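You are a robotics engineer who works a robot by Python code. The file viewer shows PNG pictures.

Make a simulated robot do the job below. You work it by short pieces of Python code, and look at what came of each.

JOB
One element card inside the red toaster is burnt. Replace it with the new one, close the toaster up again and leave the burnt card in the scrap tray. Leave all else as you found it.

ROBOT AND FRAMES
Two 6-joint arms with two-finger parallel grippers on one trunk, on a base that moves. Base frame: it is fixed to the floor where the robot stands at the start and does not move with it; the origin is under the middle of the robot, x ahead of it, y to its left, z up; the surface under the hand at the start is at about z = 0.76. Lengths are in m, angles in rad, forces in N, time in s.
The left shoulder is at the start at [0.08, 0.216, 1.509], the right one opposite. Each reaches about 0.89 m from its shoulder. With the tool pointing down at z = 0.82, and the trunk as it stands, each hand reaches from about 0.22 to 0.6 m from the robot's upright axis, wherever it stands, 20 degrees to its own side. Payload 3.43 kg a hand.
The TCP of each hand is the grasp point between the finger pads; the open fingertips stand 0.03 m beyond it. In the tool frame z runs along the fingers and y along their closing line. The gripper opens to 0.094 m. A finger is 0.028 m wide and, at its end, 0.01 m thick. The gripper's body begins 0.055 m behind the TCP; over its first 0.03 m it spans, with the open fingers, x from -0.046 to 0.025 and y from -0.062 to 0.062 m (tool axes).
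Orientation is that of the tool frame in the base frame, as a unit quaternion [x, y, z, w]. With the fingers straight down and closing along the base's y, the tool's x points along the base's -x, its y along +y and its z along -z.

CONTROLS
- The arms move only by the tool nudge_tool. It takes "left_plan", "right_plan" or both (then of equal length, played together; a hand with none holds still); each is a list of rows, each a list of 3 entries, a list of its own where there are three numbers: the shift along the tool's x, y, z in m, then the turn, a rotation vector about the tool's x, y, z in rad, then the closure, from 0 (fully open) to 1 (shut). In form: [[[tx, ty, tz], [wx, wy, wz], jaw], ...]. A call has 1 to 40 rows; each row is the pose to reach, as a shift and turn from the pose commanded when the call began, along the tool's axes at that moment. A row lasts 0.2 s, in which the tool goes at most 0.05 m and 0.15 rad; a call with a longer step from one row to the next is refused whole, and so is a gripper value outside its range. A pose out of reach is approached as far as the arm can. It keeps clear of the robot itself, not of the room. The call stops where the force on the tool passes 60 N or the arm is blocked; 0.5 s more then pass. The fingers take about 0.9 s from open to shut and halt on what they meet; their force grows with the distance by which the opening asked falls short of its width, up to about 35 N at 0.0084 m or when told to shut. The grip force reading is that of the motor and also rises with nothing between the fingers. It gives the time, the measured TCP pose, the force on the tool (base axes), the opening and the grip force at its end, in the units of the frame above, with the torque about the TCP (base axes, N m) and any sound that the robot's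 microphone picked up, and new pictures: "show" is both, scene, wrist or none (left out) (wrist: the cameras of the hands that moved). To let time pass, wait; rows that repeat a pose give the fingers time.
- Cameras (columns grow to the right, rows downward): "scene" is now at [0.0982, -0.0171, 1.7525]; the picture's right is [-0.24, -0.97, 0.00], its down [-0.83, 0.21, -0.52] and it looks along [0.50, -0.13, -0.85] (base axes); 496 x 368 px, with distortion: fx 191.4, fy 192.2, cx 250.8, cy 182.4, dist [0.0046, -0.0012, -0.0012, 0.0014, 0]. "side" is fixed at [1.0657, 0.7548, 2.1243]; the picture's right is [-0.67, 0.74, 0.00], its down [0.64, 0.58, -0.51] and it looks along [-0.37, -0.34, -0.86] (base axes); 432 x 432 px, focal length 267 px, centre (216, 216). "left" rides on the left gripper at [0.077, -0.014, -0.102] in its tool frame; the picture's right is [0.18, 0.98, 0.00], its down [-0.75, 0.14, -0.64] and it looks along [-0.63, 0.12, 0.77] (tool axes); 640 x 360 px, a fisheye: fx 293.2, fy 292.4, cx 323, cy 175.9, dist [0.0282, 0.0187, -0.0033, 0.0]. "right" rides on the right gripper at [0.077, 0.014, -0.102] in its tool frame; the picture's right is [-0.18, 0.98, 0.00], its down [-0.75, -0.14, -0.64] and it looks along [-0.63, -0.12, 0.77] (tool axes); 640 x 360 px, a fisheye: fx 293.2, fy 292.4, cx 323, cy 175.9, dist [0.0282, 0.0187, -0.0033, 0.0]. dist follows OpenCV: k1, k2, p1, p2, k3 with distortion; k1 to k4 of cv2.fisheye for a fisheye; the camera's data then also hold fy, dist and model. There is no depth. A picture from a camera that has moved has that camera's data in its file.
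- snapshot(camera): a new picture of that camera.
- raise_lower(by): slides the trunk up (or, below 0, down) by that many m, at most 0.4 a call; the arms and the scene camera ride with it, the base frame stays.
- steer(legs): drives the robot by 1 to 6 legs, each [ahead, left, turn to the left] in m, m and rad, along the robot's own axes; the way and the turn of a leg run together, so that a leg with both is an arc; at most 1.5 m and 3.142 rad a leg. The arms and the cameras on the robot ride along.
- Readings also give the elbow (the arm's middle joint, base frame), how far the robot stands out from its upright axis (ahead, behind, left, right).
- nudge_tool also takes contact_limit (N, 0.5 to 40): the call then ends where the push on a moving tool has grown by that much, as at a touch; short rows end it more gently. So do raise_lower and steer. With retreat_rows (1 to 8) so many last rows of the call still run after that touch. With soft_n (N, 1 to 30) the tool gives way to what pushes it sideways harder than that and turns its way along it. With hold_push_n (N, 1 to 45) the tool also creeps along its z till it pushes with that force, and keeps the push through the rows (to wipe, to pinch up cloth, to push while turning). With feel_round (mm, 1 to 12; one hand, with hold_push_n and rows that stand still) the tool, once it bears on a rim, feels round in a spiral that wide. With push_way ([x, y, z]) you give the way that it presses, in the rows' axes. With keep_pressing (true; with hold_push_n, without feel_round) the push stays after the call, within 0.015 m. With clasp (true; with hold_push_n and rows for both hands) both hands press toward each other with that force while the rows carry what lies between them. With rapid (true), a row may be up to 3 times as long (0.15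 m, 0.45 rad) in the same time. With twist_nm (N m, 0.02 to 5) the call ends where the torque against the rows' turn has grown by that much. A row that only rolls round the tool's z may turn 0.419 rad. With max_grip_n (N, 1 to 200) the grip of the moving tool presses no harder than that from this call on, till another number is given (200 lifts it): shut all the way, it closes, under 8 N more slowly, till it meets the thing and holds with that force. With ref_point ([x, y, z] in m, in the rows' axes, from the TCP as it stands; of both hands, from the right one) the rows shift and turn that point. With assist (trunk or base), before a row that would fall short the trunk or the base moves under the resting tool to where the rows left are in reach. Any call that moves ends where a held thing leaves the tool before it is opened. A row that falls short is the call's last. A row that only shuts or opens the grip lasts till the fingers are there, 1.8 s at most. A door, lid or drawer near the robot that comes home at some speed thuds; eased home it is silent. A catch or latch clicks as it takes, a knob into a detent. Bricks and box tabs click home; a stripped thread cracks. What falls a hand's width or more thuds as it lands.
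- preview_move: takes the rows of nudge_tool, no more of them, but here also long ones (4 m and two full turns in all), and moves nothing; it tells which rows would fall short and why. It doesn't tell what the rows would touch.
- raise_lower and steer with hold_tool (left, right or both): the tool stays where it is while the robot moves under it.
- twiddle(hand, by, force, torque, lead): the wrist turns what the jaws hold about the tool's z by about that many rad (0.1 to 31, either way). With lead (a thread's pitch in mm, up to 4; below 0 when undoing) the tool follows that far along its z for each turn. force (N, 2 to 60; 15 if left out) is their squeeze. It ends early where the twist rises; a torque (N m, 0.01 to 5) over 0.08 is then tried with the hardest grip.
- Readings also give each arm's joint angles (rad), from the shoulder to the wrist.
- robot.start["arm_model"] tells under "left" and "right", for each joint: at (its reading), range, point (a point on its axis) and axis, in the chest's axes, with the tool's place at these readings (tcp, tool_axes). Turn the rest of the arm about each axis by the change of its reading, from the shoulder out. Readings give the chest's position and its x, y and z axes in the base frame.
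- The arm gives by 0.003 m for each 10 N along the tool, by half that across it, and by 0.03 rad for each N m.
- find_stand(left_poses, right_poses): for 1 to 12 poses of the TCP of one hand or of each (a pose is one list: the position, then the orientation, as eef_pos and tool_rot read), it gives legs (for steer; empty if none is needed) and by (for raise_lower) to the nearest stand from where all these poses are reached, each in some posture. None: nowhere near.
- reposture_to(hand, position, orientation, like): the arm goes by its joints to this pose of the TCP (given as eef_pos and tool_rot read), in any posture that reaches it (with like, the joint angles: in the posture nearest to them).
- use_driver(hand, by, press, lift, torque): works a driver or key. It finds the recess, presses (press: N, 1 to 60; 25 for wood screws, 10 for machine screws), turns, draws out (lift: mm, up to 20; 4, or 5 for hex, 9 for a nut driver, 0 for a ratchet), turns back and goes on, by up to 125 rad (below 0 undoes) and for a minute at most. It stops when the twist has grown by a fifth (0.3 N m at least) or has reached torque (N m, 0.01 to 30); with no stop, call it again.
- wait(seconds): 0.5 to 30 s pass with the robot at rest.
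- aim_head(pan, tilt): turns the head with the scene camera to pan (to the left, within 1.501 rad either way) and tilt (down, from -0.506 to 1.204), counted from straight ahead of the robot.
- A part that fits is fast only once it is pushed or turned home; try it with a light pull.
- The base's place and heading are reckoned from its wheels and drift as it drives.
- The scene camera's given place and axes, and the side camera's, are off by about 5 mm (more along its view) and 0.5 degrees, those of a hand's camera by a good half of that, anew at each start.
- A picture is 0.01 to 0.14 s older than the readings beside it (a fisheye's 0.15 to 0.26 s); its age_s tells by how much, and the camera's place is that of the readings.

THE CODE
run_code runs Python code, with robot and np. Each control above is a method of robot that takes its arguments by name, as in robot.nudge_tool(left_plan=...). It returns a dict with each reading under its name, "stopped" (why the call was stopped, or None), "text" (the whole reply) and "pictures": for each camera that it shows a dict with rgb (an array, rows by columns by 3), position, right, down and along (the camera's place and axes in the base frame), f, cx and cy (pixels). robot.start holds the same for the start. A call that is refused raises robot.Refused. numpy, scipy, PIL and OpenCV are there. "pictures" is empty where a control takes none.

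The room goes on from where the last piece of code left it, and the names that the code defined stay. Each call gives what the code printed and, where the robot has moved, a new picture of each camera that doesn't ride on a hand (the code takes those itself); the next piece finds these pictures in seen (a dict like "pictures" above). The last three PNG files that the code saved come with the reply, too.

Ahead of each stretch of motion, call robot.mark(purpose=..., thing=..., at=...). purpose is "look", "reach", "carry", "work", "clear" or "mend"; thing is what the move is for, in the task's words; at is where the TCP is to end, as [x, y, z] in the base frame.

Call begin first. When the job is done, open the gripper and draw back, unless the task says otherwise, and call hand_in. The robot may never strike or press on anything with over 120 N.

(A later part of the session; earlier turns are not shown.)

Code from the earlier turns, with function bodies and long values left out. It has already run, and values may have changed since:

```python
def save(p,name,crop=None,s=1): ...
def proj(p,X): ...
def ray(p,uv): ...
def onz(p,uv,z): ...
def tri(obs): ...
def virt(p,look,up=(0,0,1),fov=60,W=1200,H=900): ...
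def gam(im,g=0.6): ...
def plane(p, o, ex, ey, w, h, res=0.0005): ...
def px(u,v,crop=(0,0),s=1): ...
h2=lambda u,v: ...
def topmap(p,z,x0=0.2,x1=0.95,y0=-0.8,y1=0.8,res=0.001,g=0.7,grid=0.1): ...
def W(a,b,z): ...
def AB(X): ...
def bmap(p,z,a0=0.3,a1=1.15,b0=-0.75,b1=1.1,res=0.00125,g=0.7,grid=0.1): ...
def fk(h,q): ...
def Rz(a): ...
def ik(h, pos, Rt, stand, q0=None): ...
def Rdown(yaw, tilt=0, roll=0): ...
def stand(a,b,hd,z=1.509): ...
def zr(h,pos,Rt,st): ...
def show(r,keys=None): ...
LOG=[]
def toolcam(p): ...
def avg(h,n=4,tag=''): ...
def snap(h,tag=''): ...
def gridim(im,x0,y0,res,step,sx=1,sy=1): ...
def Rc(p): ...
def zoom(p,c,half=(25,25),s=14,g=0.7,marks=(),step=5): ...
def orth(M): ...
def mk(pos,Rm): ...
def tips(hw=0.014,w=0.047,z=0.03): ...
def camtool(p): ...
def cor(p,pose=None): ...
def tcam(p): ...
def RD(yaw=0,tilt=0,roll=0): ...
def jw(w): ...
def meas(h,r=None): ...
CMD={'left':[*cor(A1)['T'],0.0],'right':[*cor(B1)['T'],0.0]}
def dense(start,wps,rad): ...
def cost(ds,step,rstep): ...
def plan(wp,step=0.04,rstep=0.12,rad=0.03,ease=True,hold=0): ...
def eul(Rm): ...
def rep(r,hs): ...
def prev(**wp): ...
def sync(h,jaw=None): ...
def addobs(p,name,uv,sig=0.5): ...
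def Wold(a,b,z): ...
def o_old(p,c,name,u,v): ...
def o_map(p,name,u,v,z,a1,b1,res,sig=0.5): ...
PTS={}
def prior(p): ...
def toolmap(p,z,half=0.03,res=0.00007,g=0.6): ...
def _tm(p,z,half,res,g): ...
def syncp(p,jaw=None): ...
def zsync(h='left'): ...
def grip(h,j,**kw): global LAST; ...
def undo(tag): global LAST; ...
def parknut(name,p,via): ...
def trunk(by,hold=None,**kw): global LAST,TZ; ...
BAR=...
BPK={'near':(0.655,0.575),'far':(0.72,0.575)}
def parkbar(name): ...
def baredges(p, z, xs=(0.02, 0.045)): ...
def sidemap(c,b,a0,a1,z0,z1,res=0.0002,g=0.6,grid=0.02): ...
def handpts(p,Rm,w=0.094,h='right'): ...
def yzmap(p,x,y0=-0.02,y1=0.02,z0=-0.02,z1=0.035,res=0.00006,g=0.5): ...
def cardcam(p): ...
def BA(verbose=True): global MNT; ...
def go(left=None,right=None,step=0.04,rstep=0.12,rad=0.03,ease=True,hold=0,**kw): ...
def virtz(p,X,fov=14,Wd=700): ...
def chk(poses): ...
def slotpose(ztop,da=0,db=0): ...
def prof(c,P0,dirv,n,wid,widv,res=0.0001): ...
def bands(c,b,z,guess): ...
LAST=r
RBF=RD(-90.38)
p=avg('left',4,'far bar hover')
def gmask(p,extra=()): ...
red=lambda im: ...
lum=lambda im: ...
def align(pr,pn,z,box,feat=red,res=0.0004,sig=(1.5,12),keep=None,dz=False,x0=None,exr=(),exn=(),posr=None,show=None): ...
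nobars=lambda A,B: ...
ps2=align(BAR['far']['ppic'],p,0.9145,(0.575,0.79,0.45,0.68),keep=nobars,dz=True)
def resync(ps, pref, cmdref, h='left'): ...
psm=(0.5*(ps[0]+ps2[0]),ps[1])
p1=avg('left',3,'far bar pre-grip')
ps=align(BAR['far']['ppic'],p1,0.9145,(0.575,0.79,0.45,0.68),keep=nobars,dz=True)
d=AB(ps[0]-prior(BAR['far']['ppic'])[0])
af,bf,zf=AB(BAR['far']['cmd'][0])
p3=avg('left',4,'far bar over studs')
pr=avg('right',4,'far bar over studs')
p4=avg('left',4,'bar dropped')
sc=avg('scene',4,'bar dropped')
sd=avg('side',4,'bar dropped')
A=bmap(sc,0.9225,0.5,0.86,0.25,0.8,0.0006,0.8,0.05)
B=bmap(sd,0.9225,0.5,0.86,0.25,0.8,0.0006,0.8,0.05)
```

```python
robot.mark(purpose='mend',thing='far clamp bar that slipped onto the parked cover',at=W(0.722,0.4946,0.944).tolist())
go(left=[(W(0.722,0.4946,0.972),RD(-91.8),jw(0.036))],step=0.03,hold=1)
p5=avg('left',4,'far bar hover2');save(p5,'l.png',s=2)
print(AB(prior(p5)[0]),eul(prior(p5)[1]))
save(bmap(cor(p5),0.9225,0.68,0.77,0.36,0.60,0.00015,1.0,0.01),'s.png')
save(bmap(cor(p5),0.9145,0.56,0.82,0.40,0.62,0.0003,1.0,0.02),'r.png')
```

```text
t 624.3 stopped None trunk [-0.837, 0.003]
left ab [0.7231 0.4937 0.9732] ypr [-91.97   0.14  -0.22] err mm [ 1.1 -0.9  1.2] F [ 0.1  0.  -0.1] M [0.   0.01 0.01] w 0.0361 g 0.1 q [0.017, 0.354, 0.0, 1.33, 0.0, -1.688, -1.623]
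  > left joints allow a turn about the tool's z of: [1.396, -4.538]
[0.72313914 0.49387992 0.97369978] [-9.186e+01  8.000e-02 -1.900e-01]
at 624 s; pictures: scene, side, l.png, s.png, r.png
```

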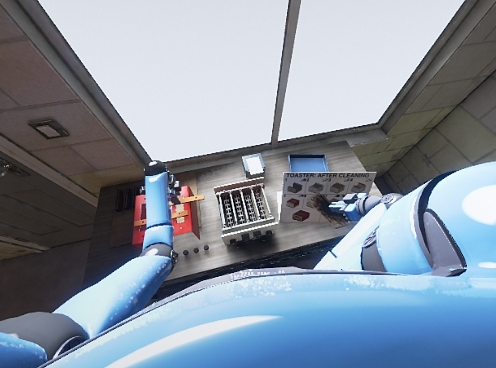

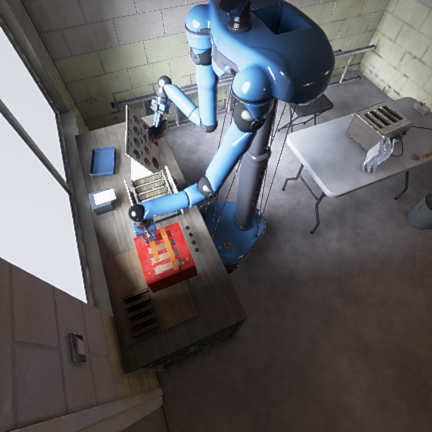

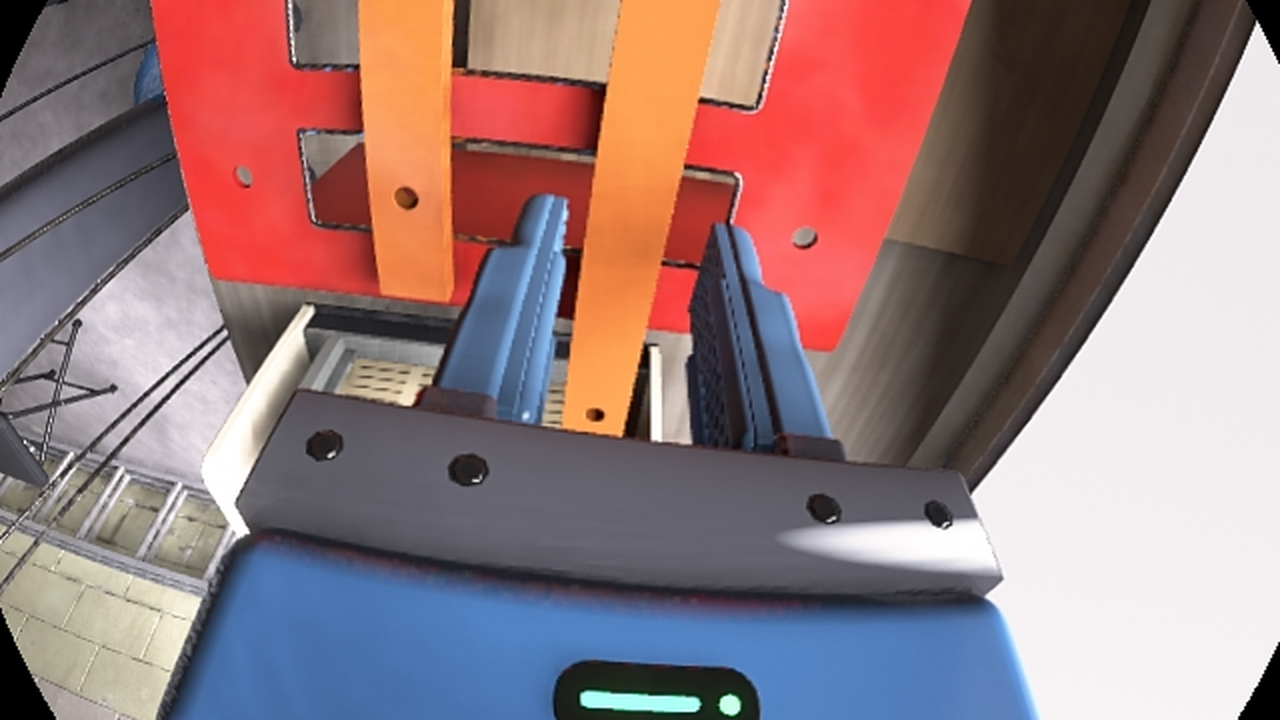

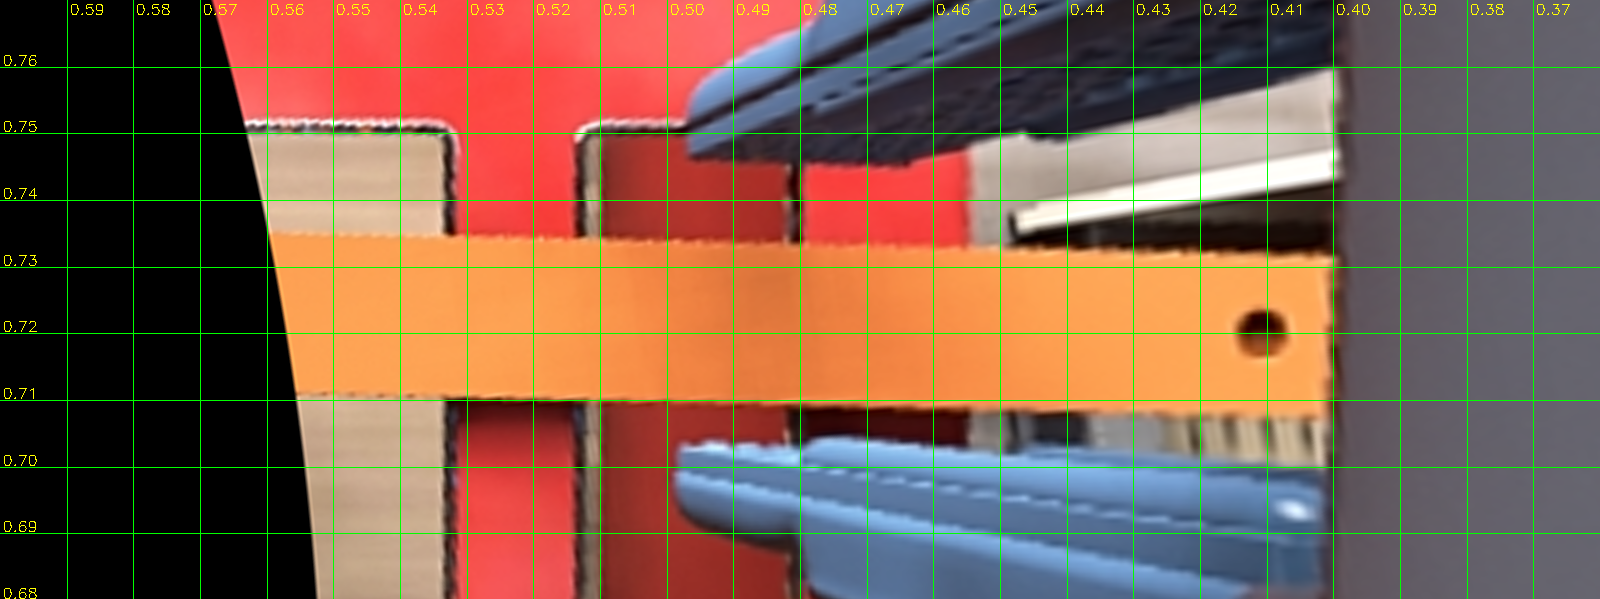

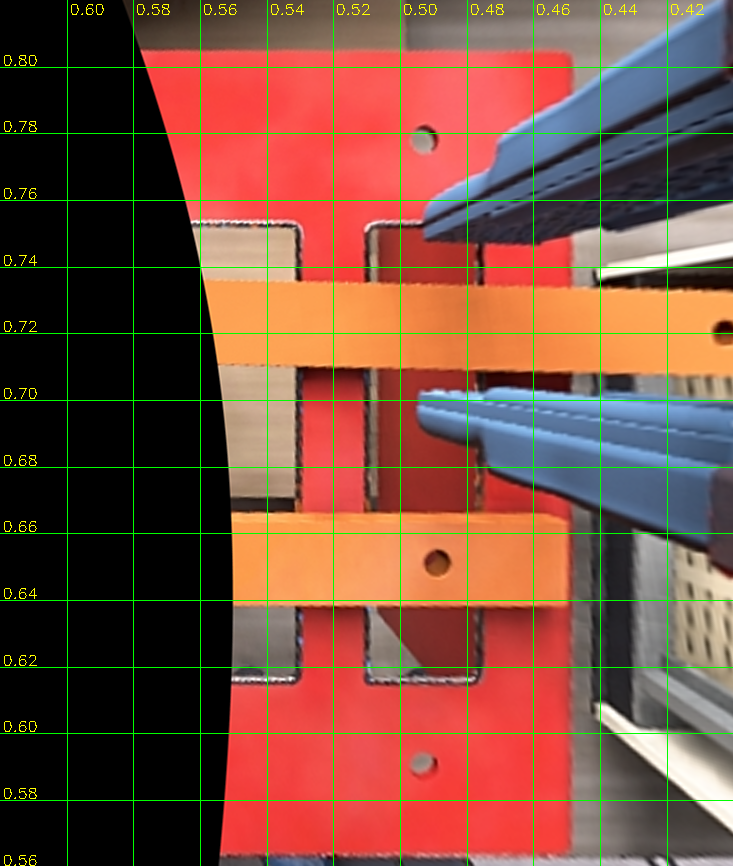

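```python
print(AB(camtool(p4)[0]),AB(p4['tp']),AB(camtool(p5)[0]),AB(p5['tp']))
ims=[bmap(cor(LOG[i]),0.915,0.70,0.76,0.09,0.29,0.00012,1.0,0.01) for i in (53,54)]
ims.append(bmap(cor(LOG[44]),0.915,0.515,0.575,0.09,0.29,0.00012,1.0,0.01))
save(np.vstack(ims),'s.png')
print([AB(prior(LOG[i])[0]) for i in (44,45)])
save(LOG[58],'l.png',s=2)
save(LOG[62],'r.png',s=2)
```

```text
[0.72399001 0.36306181 0.98317127] [0.72343441 0.36261036 0.9832    ] [0.72319789 0.49401259 0.97419957] [0.7230804  0.49374725 0.9732    ]
[array([0.54333637, 0.19520627, 0.97991131]), array([0.54246126, 0.19447977, 0.9532578 ])]
at 624 s; pictures: s.png, l.png, r.png
```

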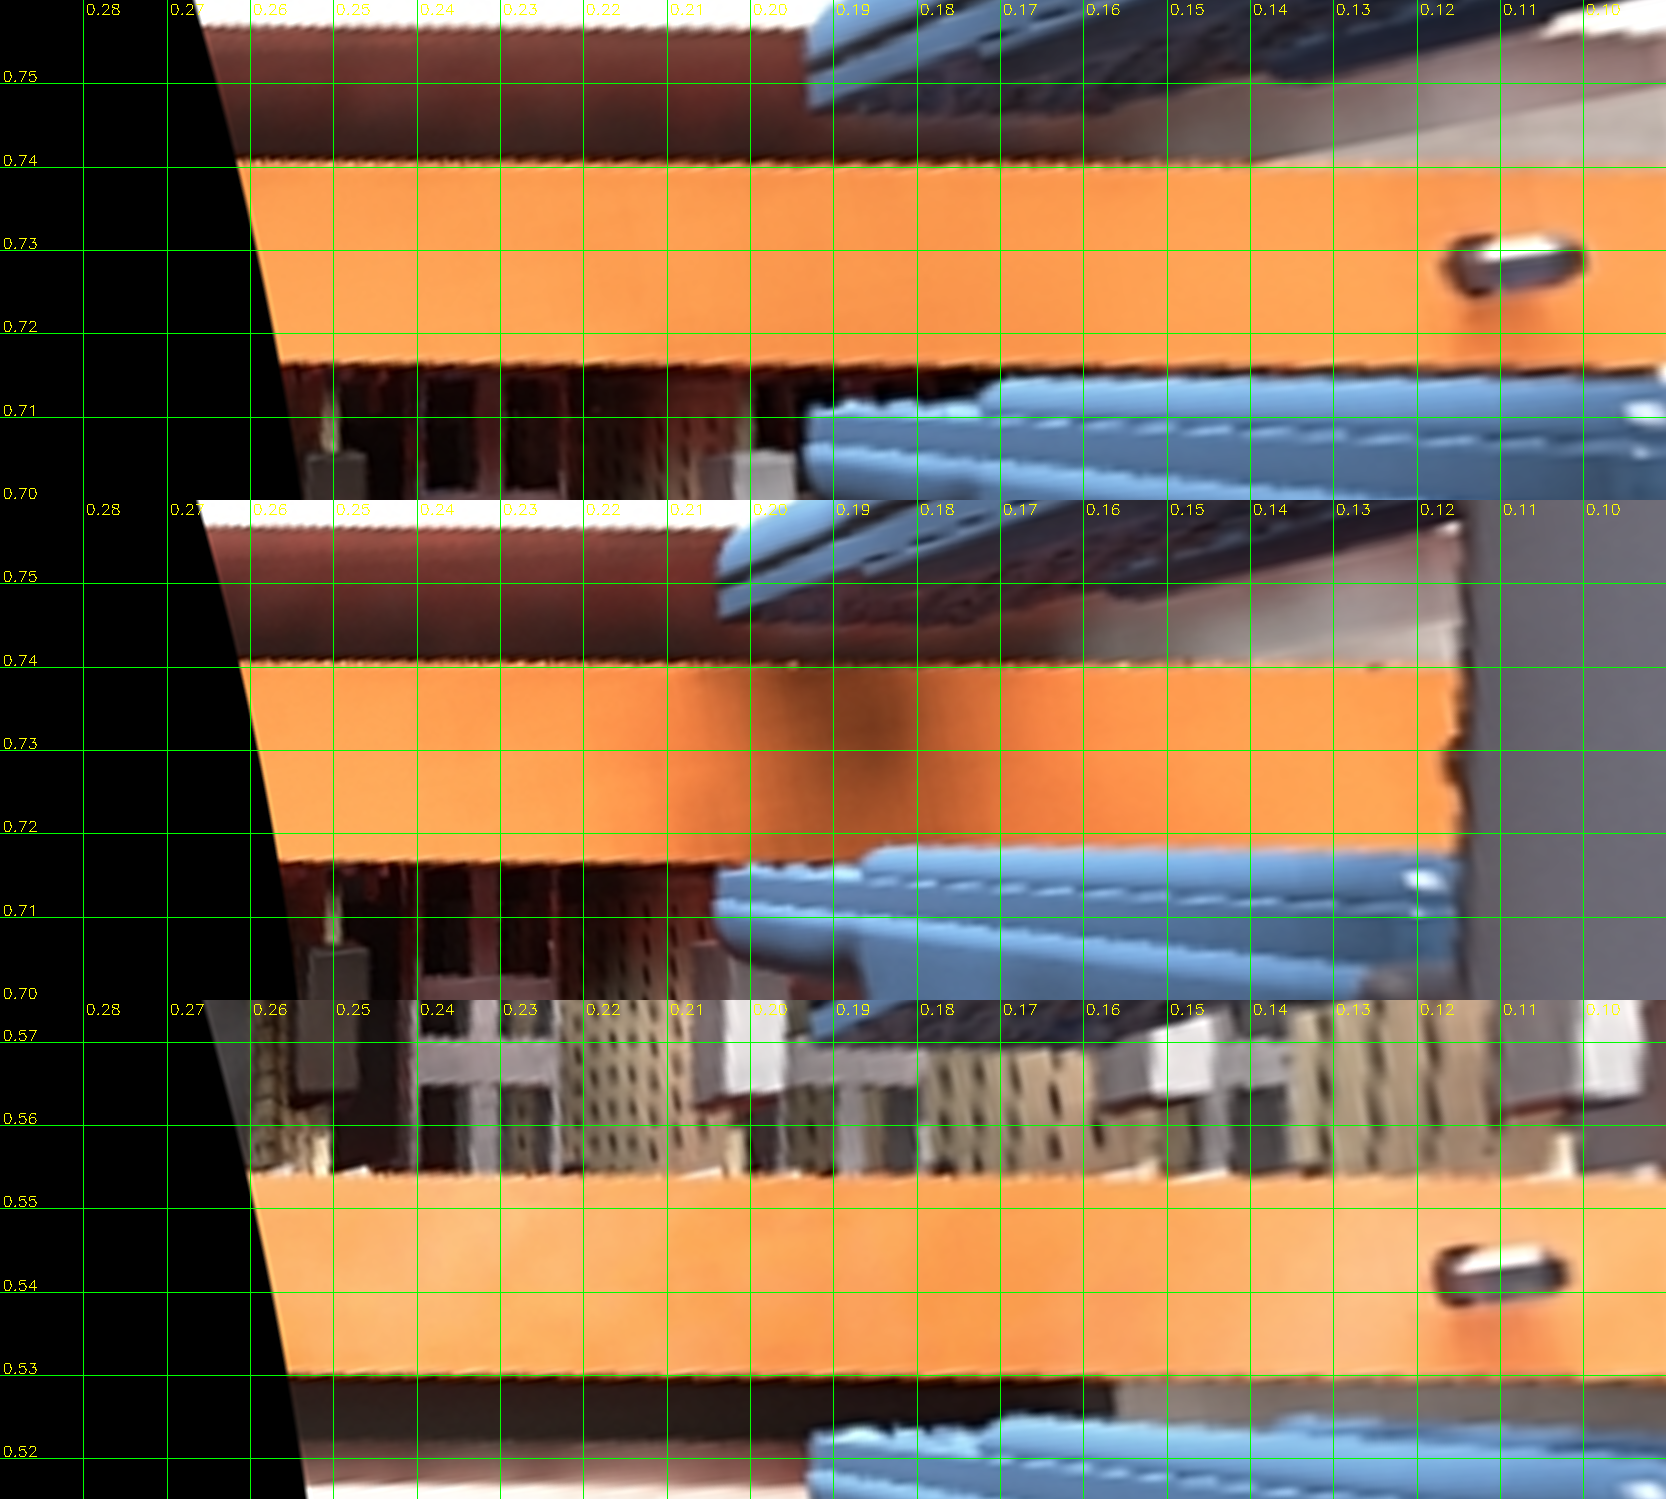

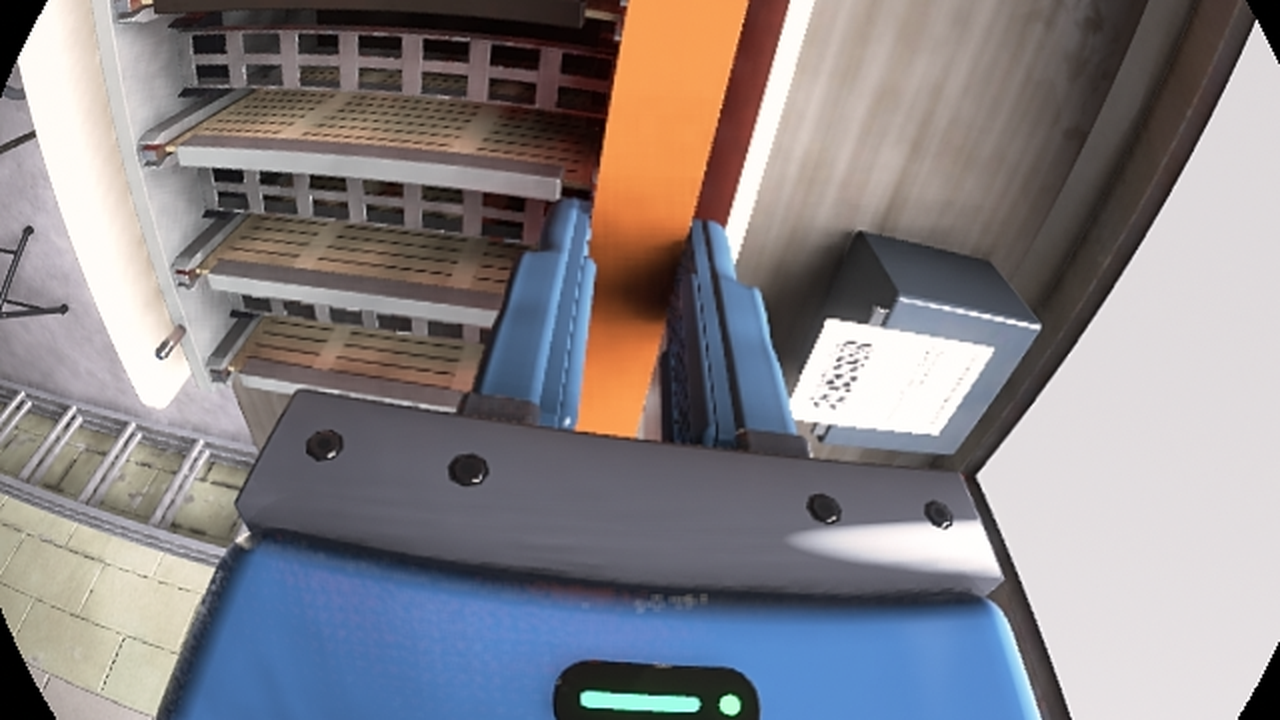

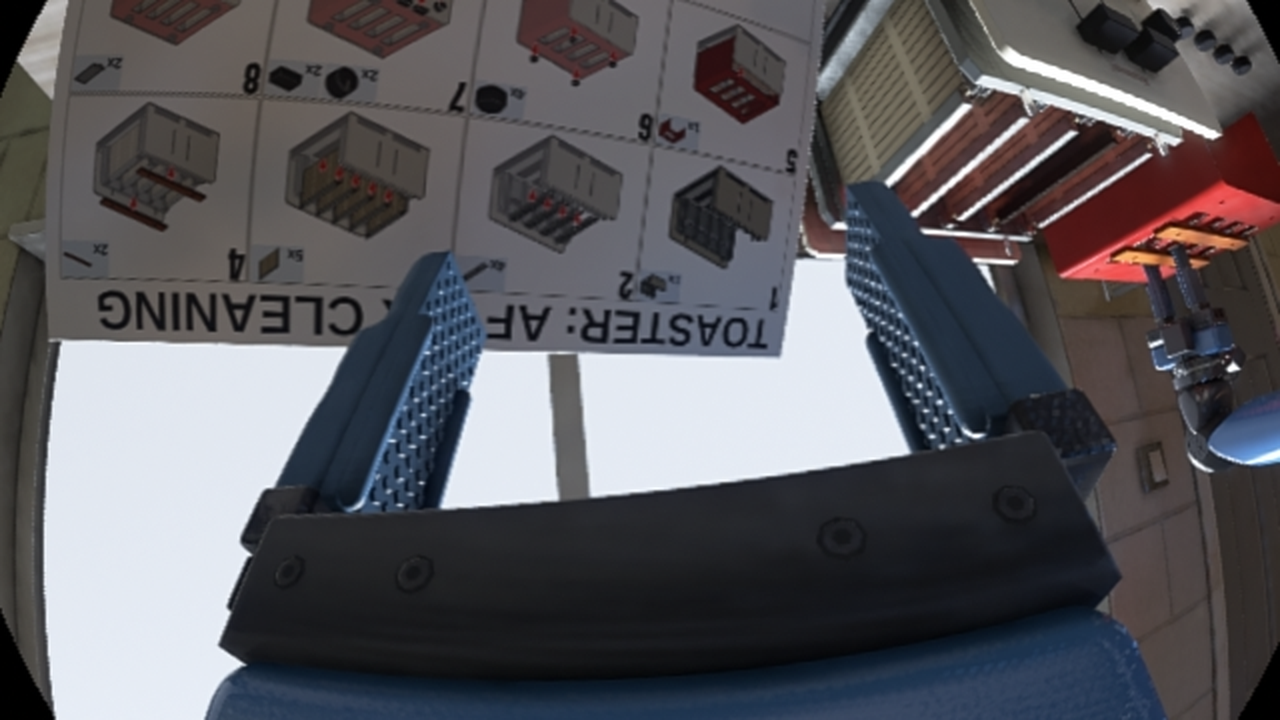

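```python
p5b=avg('left',4,'far bar hover2b');print(np.abs(p5b['rgb'].astype(float)-p5['rgb']).mean(),AB(camtool(p5b)[0]))
A=bmap(cor(p4),0.907,0.50,0.76,0.22,0.34,0.0002,1.0,0.01)
B=bmap(cor(LOG[58]),0.907,0.50,0.76,0.07,0.19,0.0002,1.0,0.01)
C=bmap(cor(p5b),0.907,0.50,0.76,0.22,0.34,0.0002,1.0,0.01)
save(np.hstack([A,B]),'l.png')
ims=[bmap(cor(q),0.9145,0.57,0.80,0.44,0.54,0.0002,1.0,0.01) for q in (p5b,p,BAR['near']['ppic'])]
save(np.hstack(ims),'s.png')
print(PTS.keys())
```

```text
3.7567838541666667 [0.72319789 0.49401259 0.97419957]
dict_keys(['FL', 'FR', 's1f', 's2f', 's3f', 's4f', 'NL', 'NR', 's2n', 's3n', 's4n', 'ns', 'nf', 'np', 'npo', 'nfp'])
at 624 s; pictures: l.png, s.png
```

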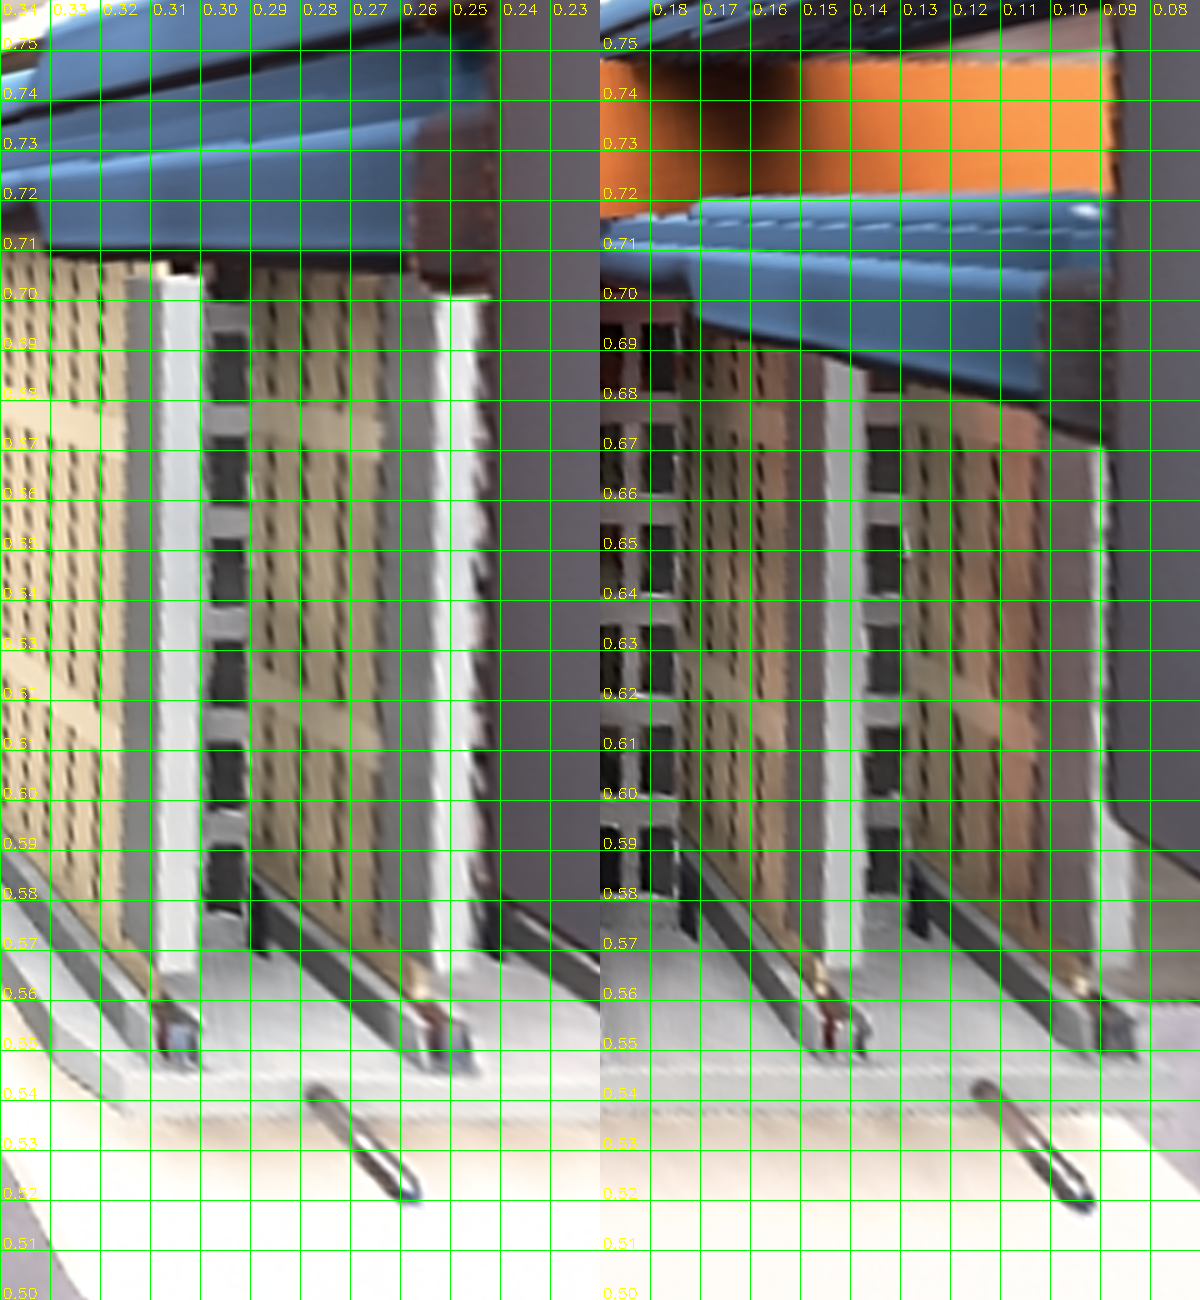

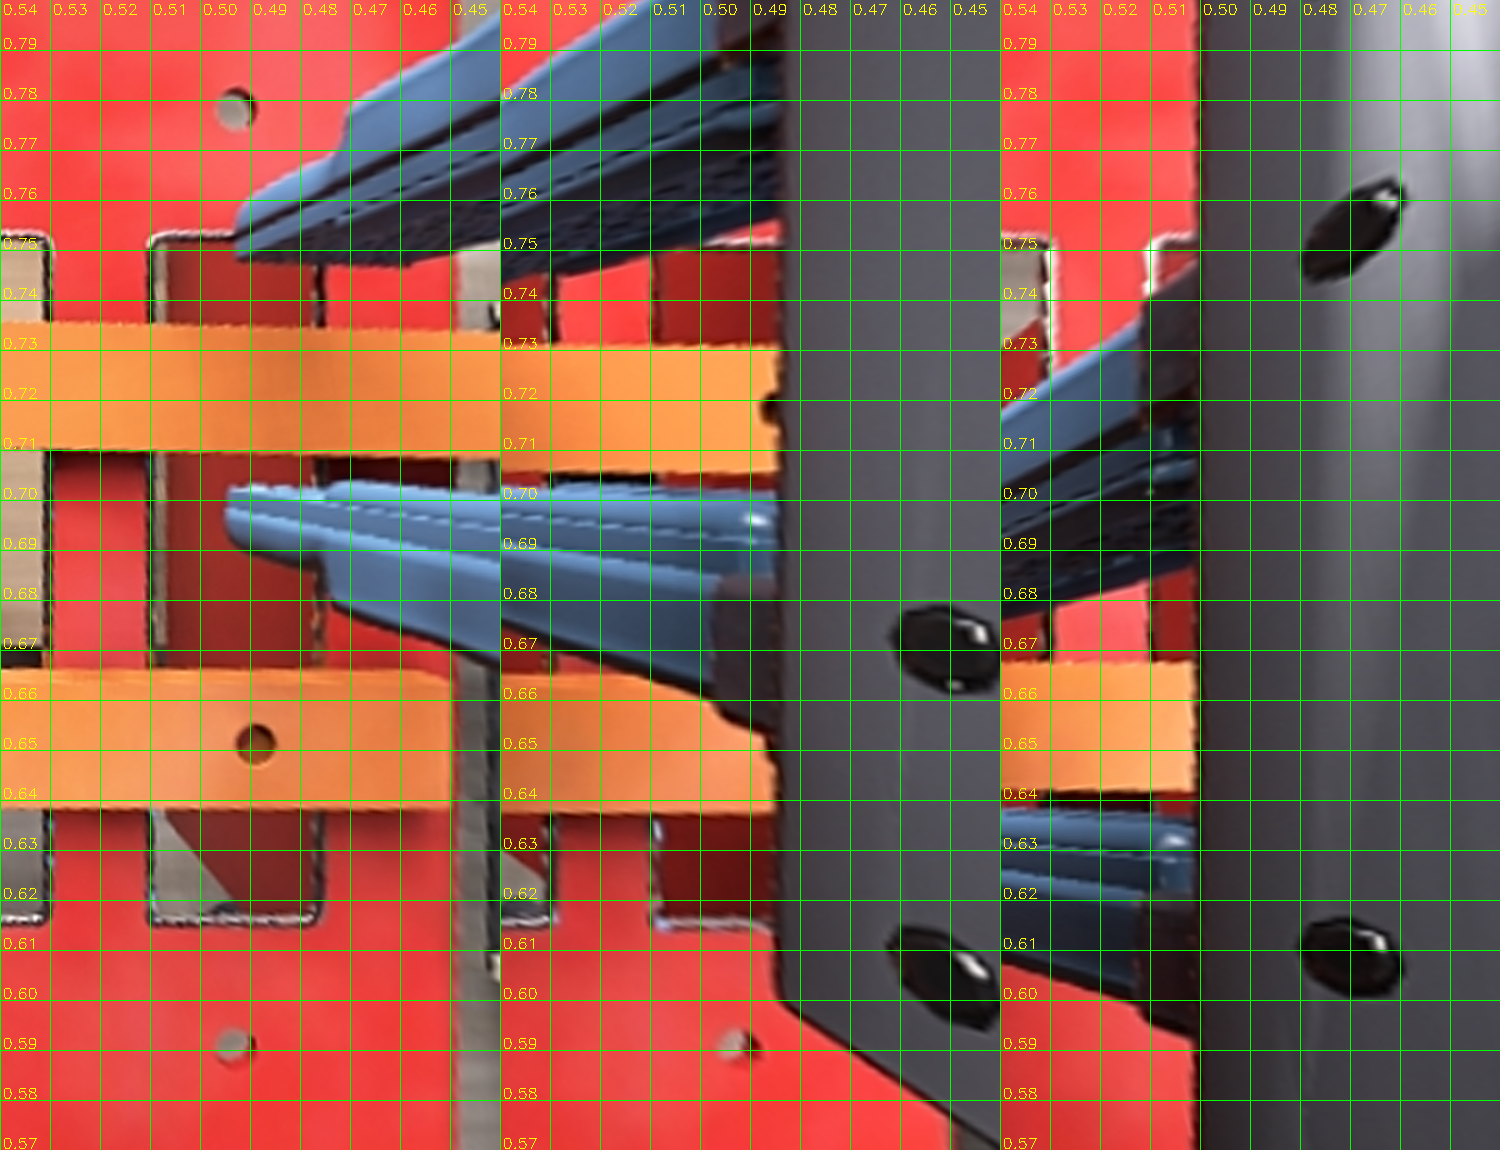

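```python
a0,b0,z0=AB(CMD['left'][0])
T=W(a0-0.0009,b0-0.0015,0.9430)
go(left=[(W(a0-0.0009,b0-0.0015,0.958),RD(-91.3),jw(0.032)),(T,RD(-91.3),jw(0.032))],step=0.012,rad=0.005,hold=1)
p6=avg('left',4,'far bar pre-grip2')
print(baredges(p6,0.0215))
if abs(LAST['left_ft_force'][2])<3:
    grip('left',1.0)
    p7=avg('left',4,'far bar regripped2');save(p7,'l.png',s=2)
    print(baredges(p7,0.0215,xs=(0.02,0.045,0.06)))
    nob=lambda A,B:(np.abs(A-0.722)>0.019)&(np.abs(A-0.653)>0.019)
    ps7=align(p5b,p7,0.9145,(0.575,0.80,0.455,0.56),keep=nob,dz=True,show='s.png')
    ps6=align(p5b,p6,0.9145,(0.575,0.80,0.455,0.56),keep=nob,dz=True)
```

```text
t 625.6 stopped None trunk [-0.837, 0.003]
left ab [0.7203 0.4926 0.9433] ypr [-9.14e+01 -2.00e-02 -2.60e-01] err mm [-0.8 -0.5  0.3] F [ 0.  -0.1  0.2] M [-0.02 -0.06  0.01] w 0.0321 g 0.0 q [0.014, 0.356, 0.0, 1.236, -0.002, -1.595, -1.609]
  > left joints allow a turn about the tool's z of: [1.396, -4.538]
[[ 0.02    -0.0119   0.0123 ]
 [ 0.045   -0.0117   0.01235]]
t 626.2 stopped None trunk [-0.837, 0.003]
left ab [0.7205 0.4925 0.9432] ypr [-9.14e+01 -2.00e-02 -2.60e-01] err mm [-0.6 -0.6  0.2] F [-0.6 -0.3  0.1] M [-0.02 -0.01  0.02] w 0.0227 g 34.9 q [0.014, 0.356, 0.0, 1.236, 0.0, -1.595, -1.609]
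  > left joints allow a turn about the tool's z of: [1.396, -4.538]
[[ 0.02    -0.01205  0.01225]
 [ 0.045   -0.0118   0.01225]
 [ 0.06    -0.0118   0.01225]]
x [ 1.12 -0.49  0.    0.48] rms 0.3 new [0.72199 0.49202 0.94397] [-9.137e+01 -3.000e-02 -2.600e-01] minus ref mm [ -1.15  -1.86 -29.73] dyaw 0.49
x [ 0.95 -0.33  0.08  0.61] rms 0.28 new [0.72164 0.49226 0.94415] [-9.133e+01 -3.000e-02 -2.500e-01] minus ref mm [ -1.5   -1.62 -29.55] dyaw 0.53
at 626 s; pictures: scene, side, l.png, s.png
```

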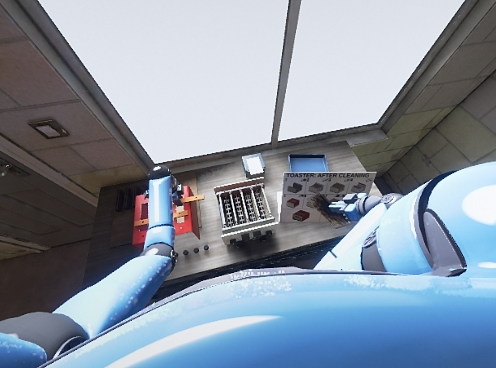

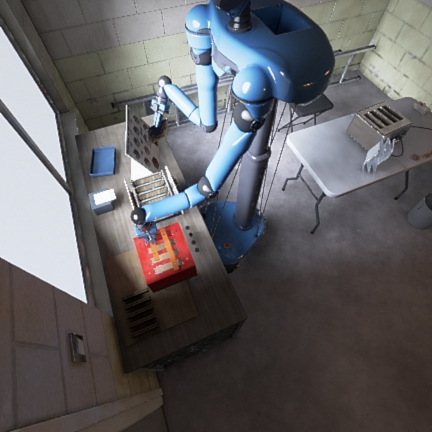

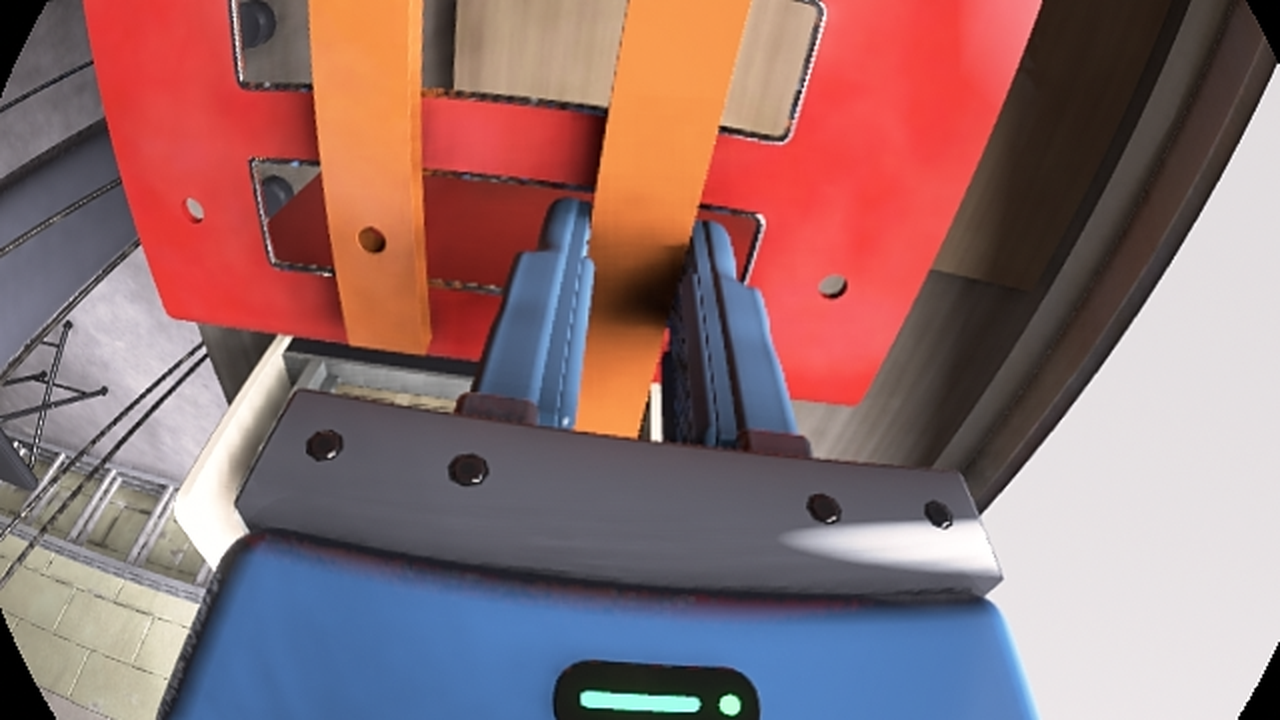

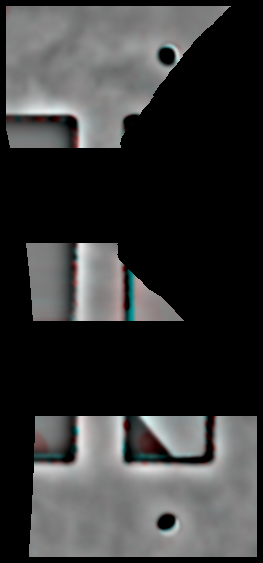

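```python
robot.mark(purpose='carry',thing='far clamp bar onto its studs',at=W(0.729,0.195,0.9365).tolist())
a0,b0,z0=AB(CMD['left'][0]);RBF2=RD(-90.3,0,0)
go(left=[(W(a0,b0,0.98),RD(-91.1),1.0),(W(0.729,0.195,0.98),RBF2,1.0),(W(0.729,0.195,0.962),RBF2,1.0)],step=0.028,rad=0.018,hold=1)
p8=avg('left',4,'far bar over studs');save(p8,'l.png',s=2)
print(baredges(p8,0.0215,xs=(0.02,0.045,0.06)),AB(prior(p8)[0]),eul(prior(p8)[1]))
pr=avg('right',4,'far bar over studs');save(gam(pr['rgb'],0.8),'r.png',crop=(350,0,560,190),s=5)
A=bmap(cor(p8),0.907,0.51,0.77,0.07,0.27,0.00025,1.0,0.01)
B=bmap(cor(LOG[58]),0.907,0.51,0.77,0.07,0.27,0.00025,1.0,0.01)
save(np.hstack([A,B]),'s.png')
```

```text
t 629.4 stopped None trunk [-0.837, 0.003]
left ab [0.7284 0.196  0.9617] ypr [-90.16  -0.22  -0.13] err mm [-0.6  1.  -0.3] F [-0.4  0.1 -0.7] M [ 0.01  0.   -0.03] w 0.0227 g 34.3 q [-0.541, 0.682, 0.0, 0.75, -0.003, -1.436, -1.035]
  > left joints allow a turn about the tool's z of: [1.92, -4.014]
[[ 0.02    -0.012    0.01225]
 [ 0.045   -0.01205  0.0122 ]
 [ 0.06    -0.012    0.01225]] [0.72930931 0.19533233 0.96201429] [-90.21  -0.16  -0.12]
at 629 s; pictures: scene, side, l.png, r.png, s.png
```

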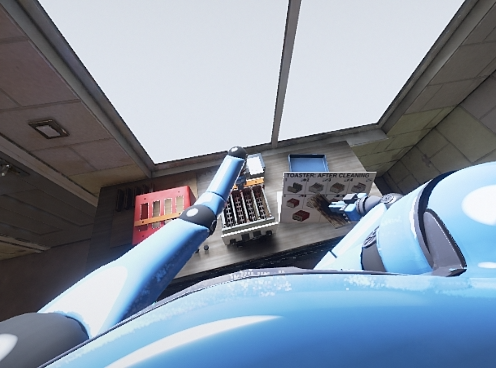

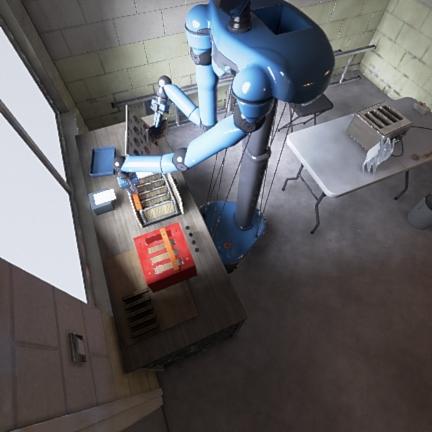

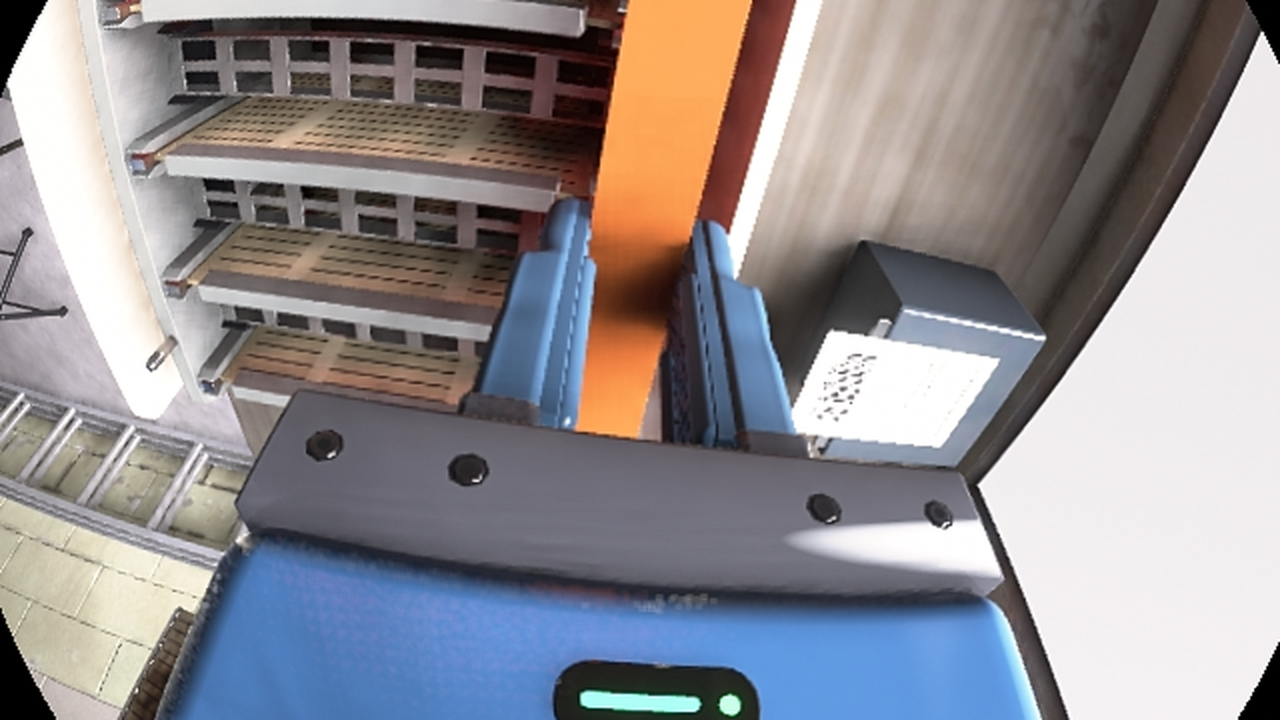

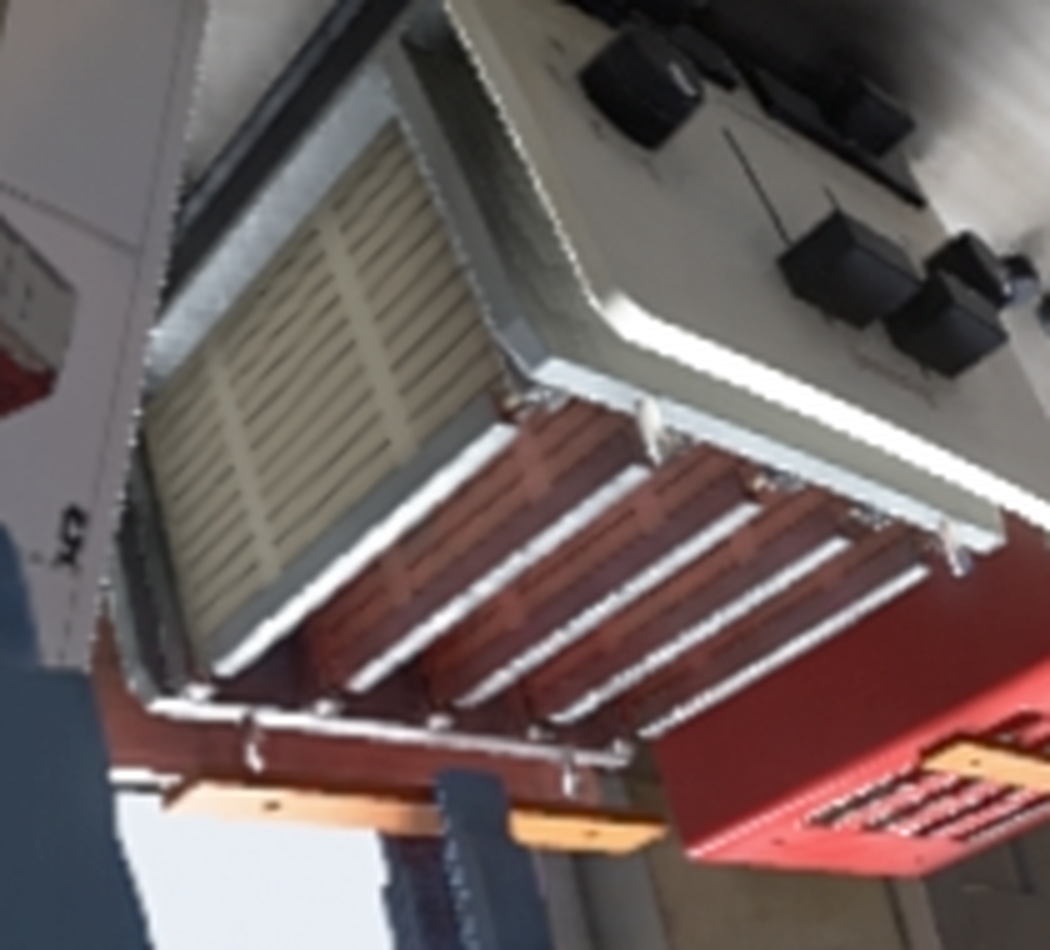

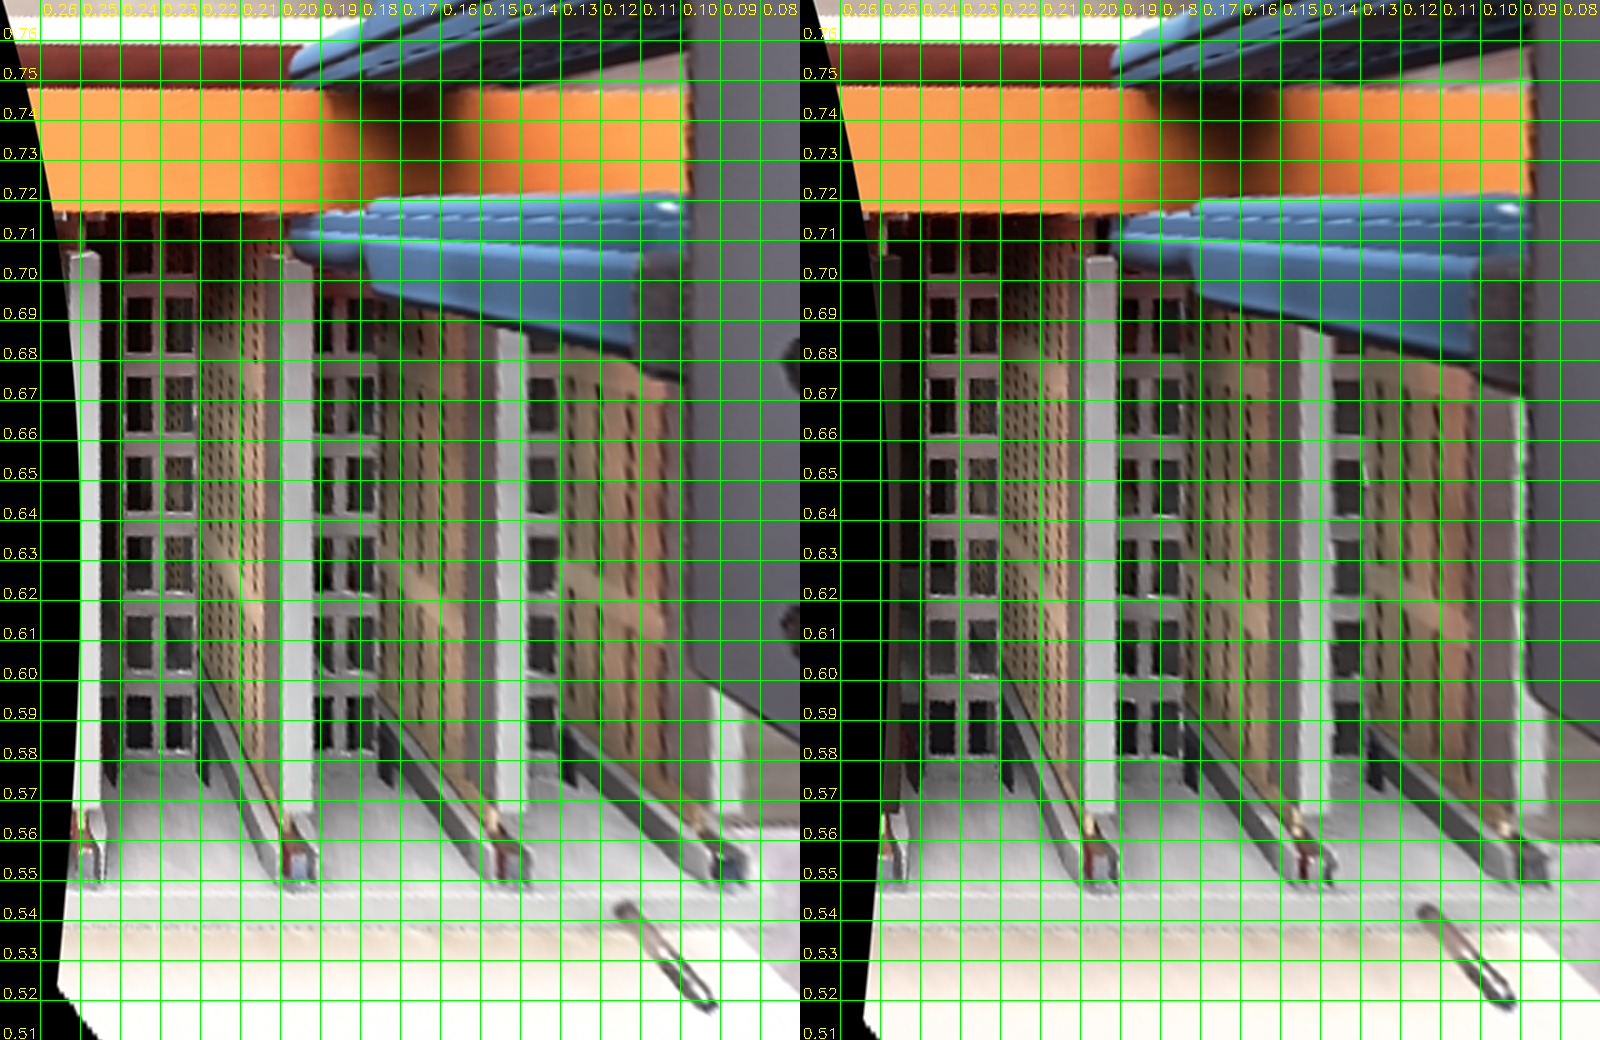

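```python
def top907(A,B):
    k=(np.abs(A-0.543)<0.009)&(B>0.125)
    for b in (0.1945,0.1405,0.0865): k|=(np.abs(B-b-0.001)<0.0075)&(A>0.545)&(A<0.70)
    return k
ps8=align(LOG[58],p8,0.907,(0.52,0.71,0.07,0.26),feat=lum,keep=top907,sig=(1.2,6))
d=AB(ps8[0]-prior(LOG[58])[0]);dy=eul(ps8[1])[0]-eul(prior(LOG[58])[1])[0];print(d,dy)
a0,b0,z0=AB(CMD['left'][0])
at,bt=a0-np.clip(d[0],-0.001,0.001),b0-np.clip(d[1]-0.0003,-0.001,0.001);Rt_=RD(-90.3-np.clip(dy,-0.3,0.3))
r=go(left=[(W(at,bt,0.9595),Rt_,1.0),(W(at,bt,0.932),Rt_,1.0)],step=0.002,rad=0.001,ease=False,contact_limit=3)
print(zsync())
p9=avg('left',4,'far bar on');save(p9,'l.png',s=2)
pr=avg('right',4,'far bar on');save(gam(pr['rgb'],0.8),'r.png',crop=(350,0,560,190),s=5)
```

```text
x [-0.56 -0.83 -0.06] rms 0.4 new [0.72875 0.1945  0.96201] [-90.25  -0.16  -0.12] minus ref mm [-0.17  0.46 -7.78] dyaw 0.17
[-0.00017427  0.00046377 -0.0077795 ] 0.1700000000000017
t 631.2 stopped stopped in row 7 (left hand): the force on the tool changed by as much as was asked; the commanded pose now lies on the row's line, as far along as the tool got trunk [-0.837, 0.003]
left ab [0.7297 0.194  0.9544] ypr [-9.016e+01 -6.000e-02 -1.000e-01] err mm [ 0.5 -0.8 22.4] F [ 0.2 -0.8  0.4] M [-0.06  0.01  0.  ] w 0.0227 g 35.0 q [-0.539, 0.7, 0.0, 0.693, -0.002, -1.395, -1.037]
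  > left joints allow a turn about the tool's z of: [1.92, -4.014]
  > stopped in row 7 (left hand): the force on the tool changed by as much as was asked; the commanded pose now lies on the row's line, as far along as the tool got
0.9540838443397175
at 631 s; pictures: scene, side, l.png, r.png
```

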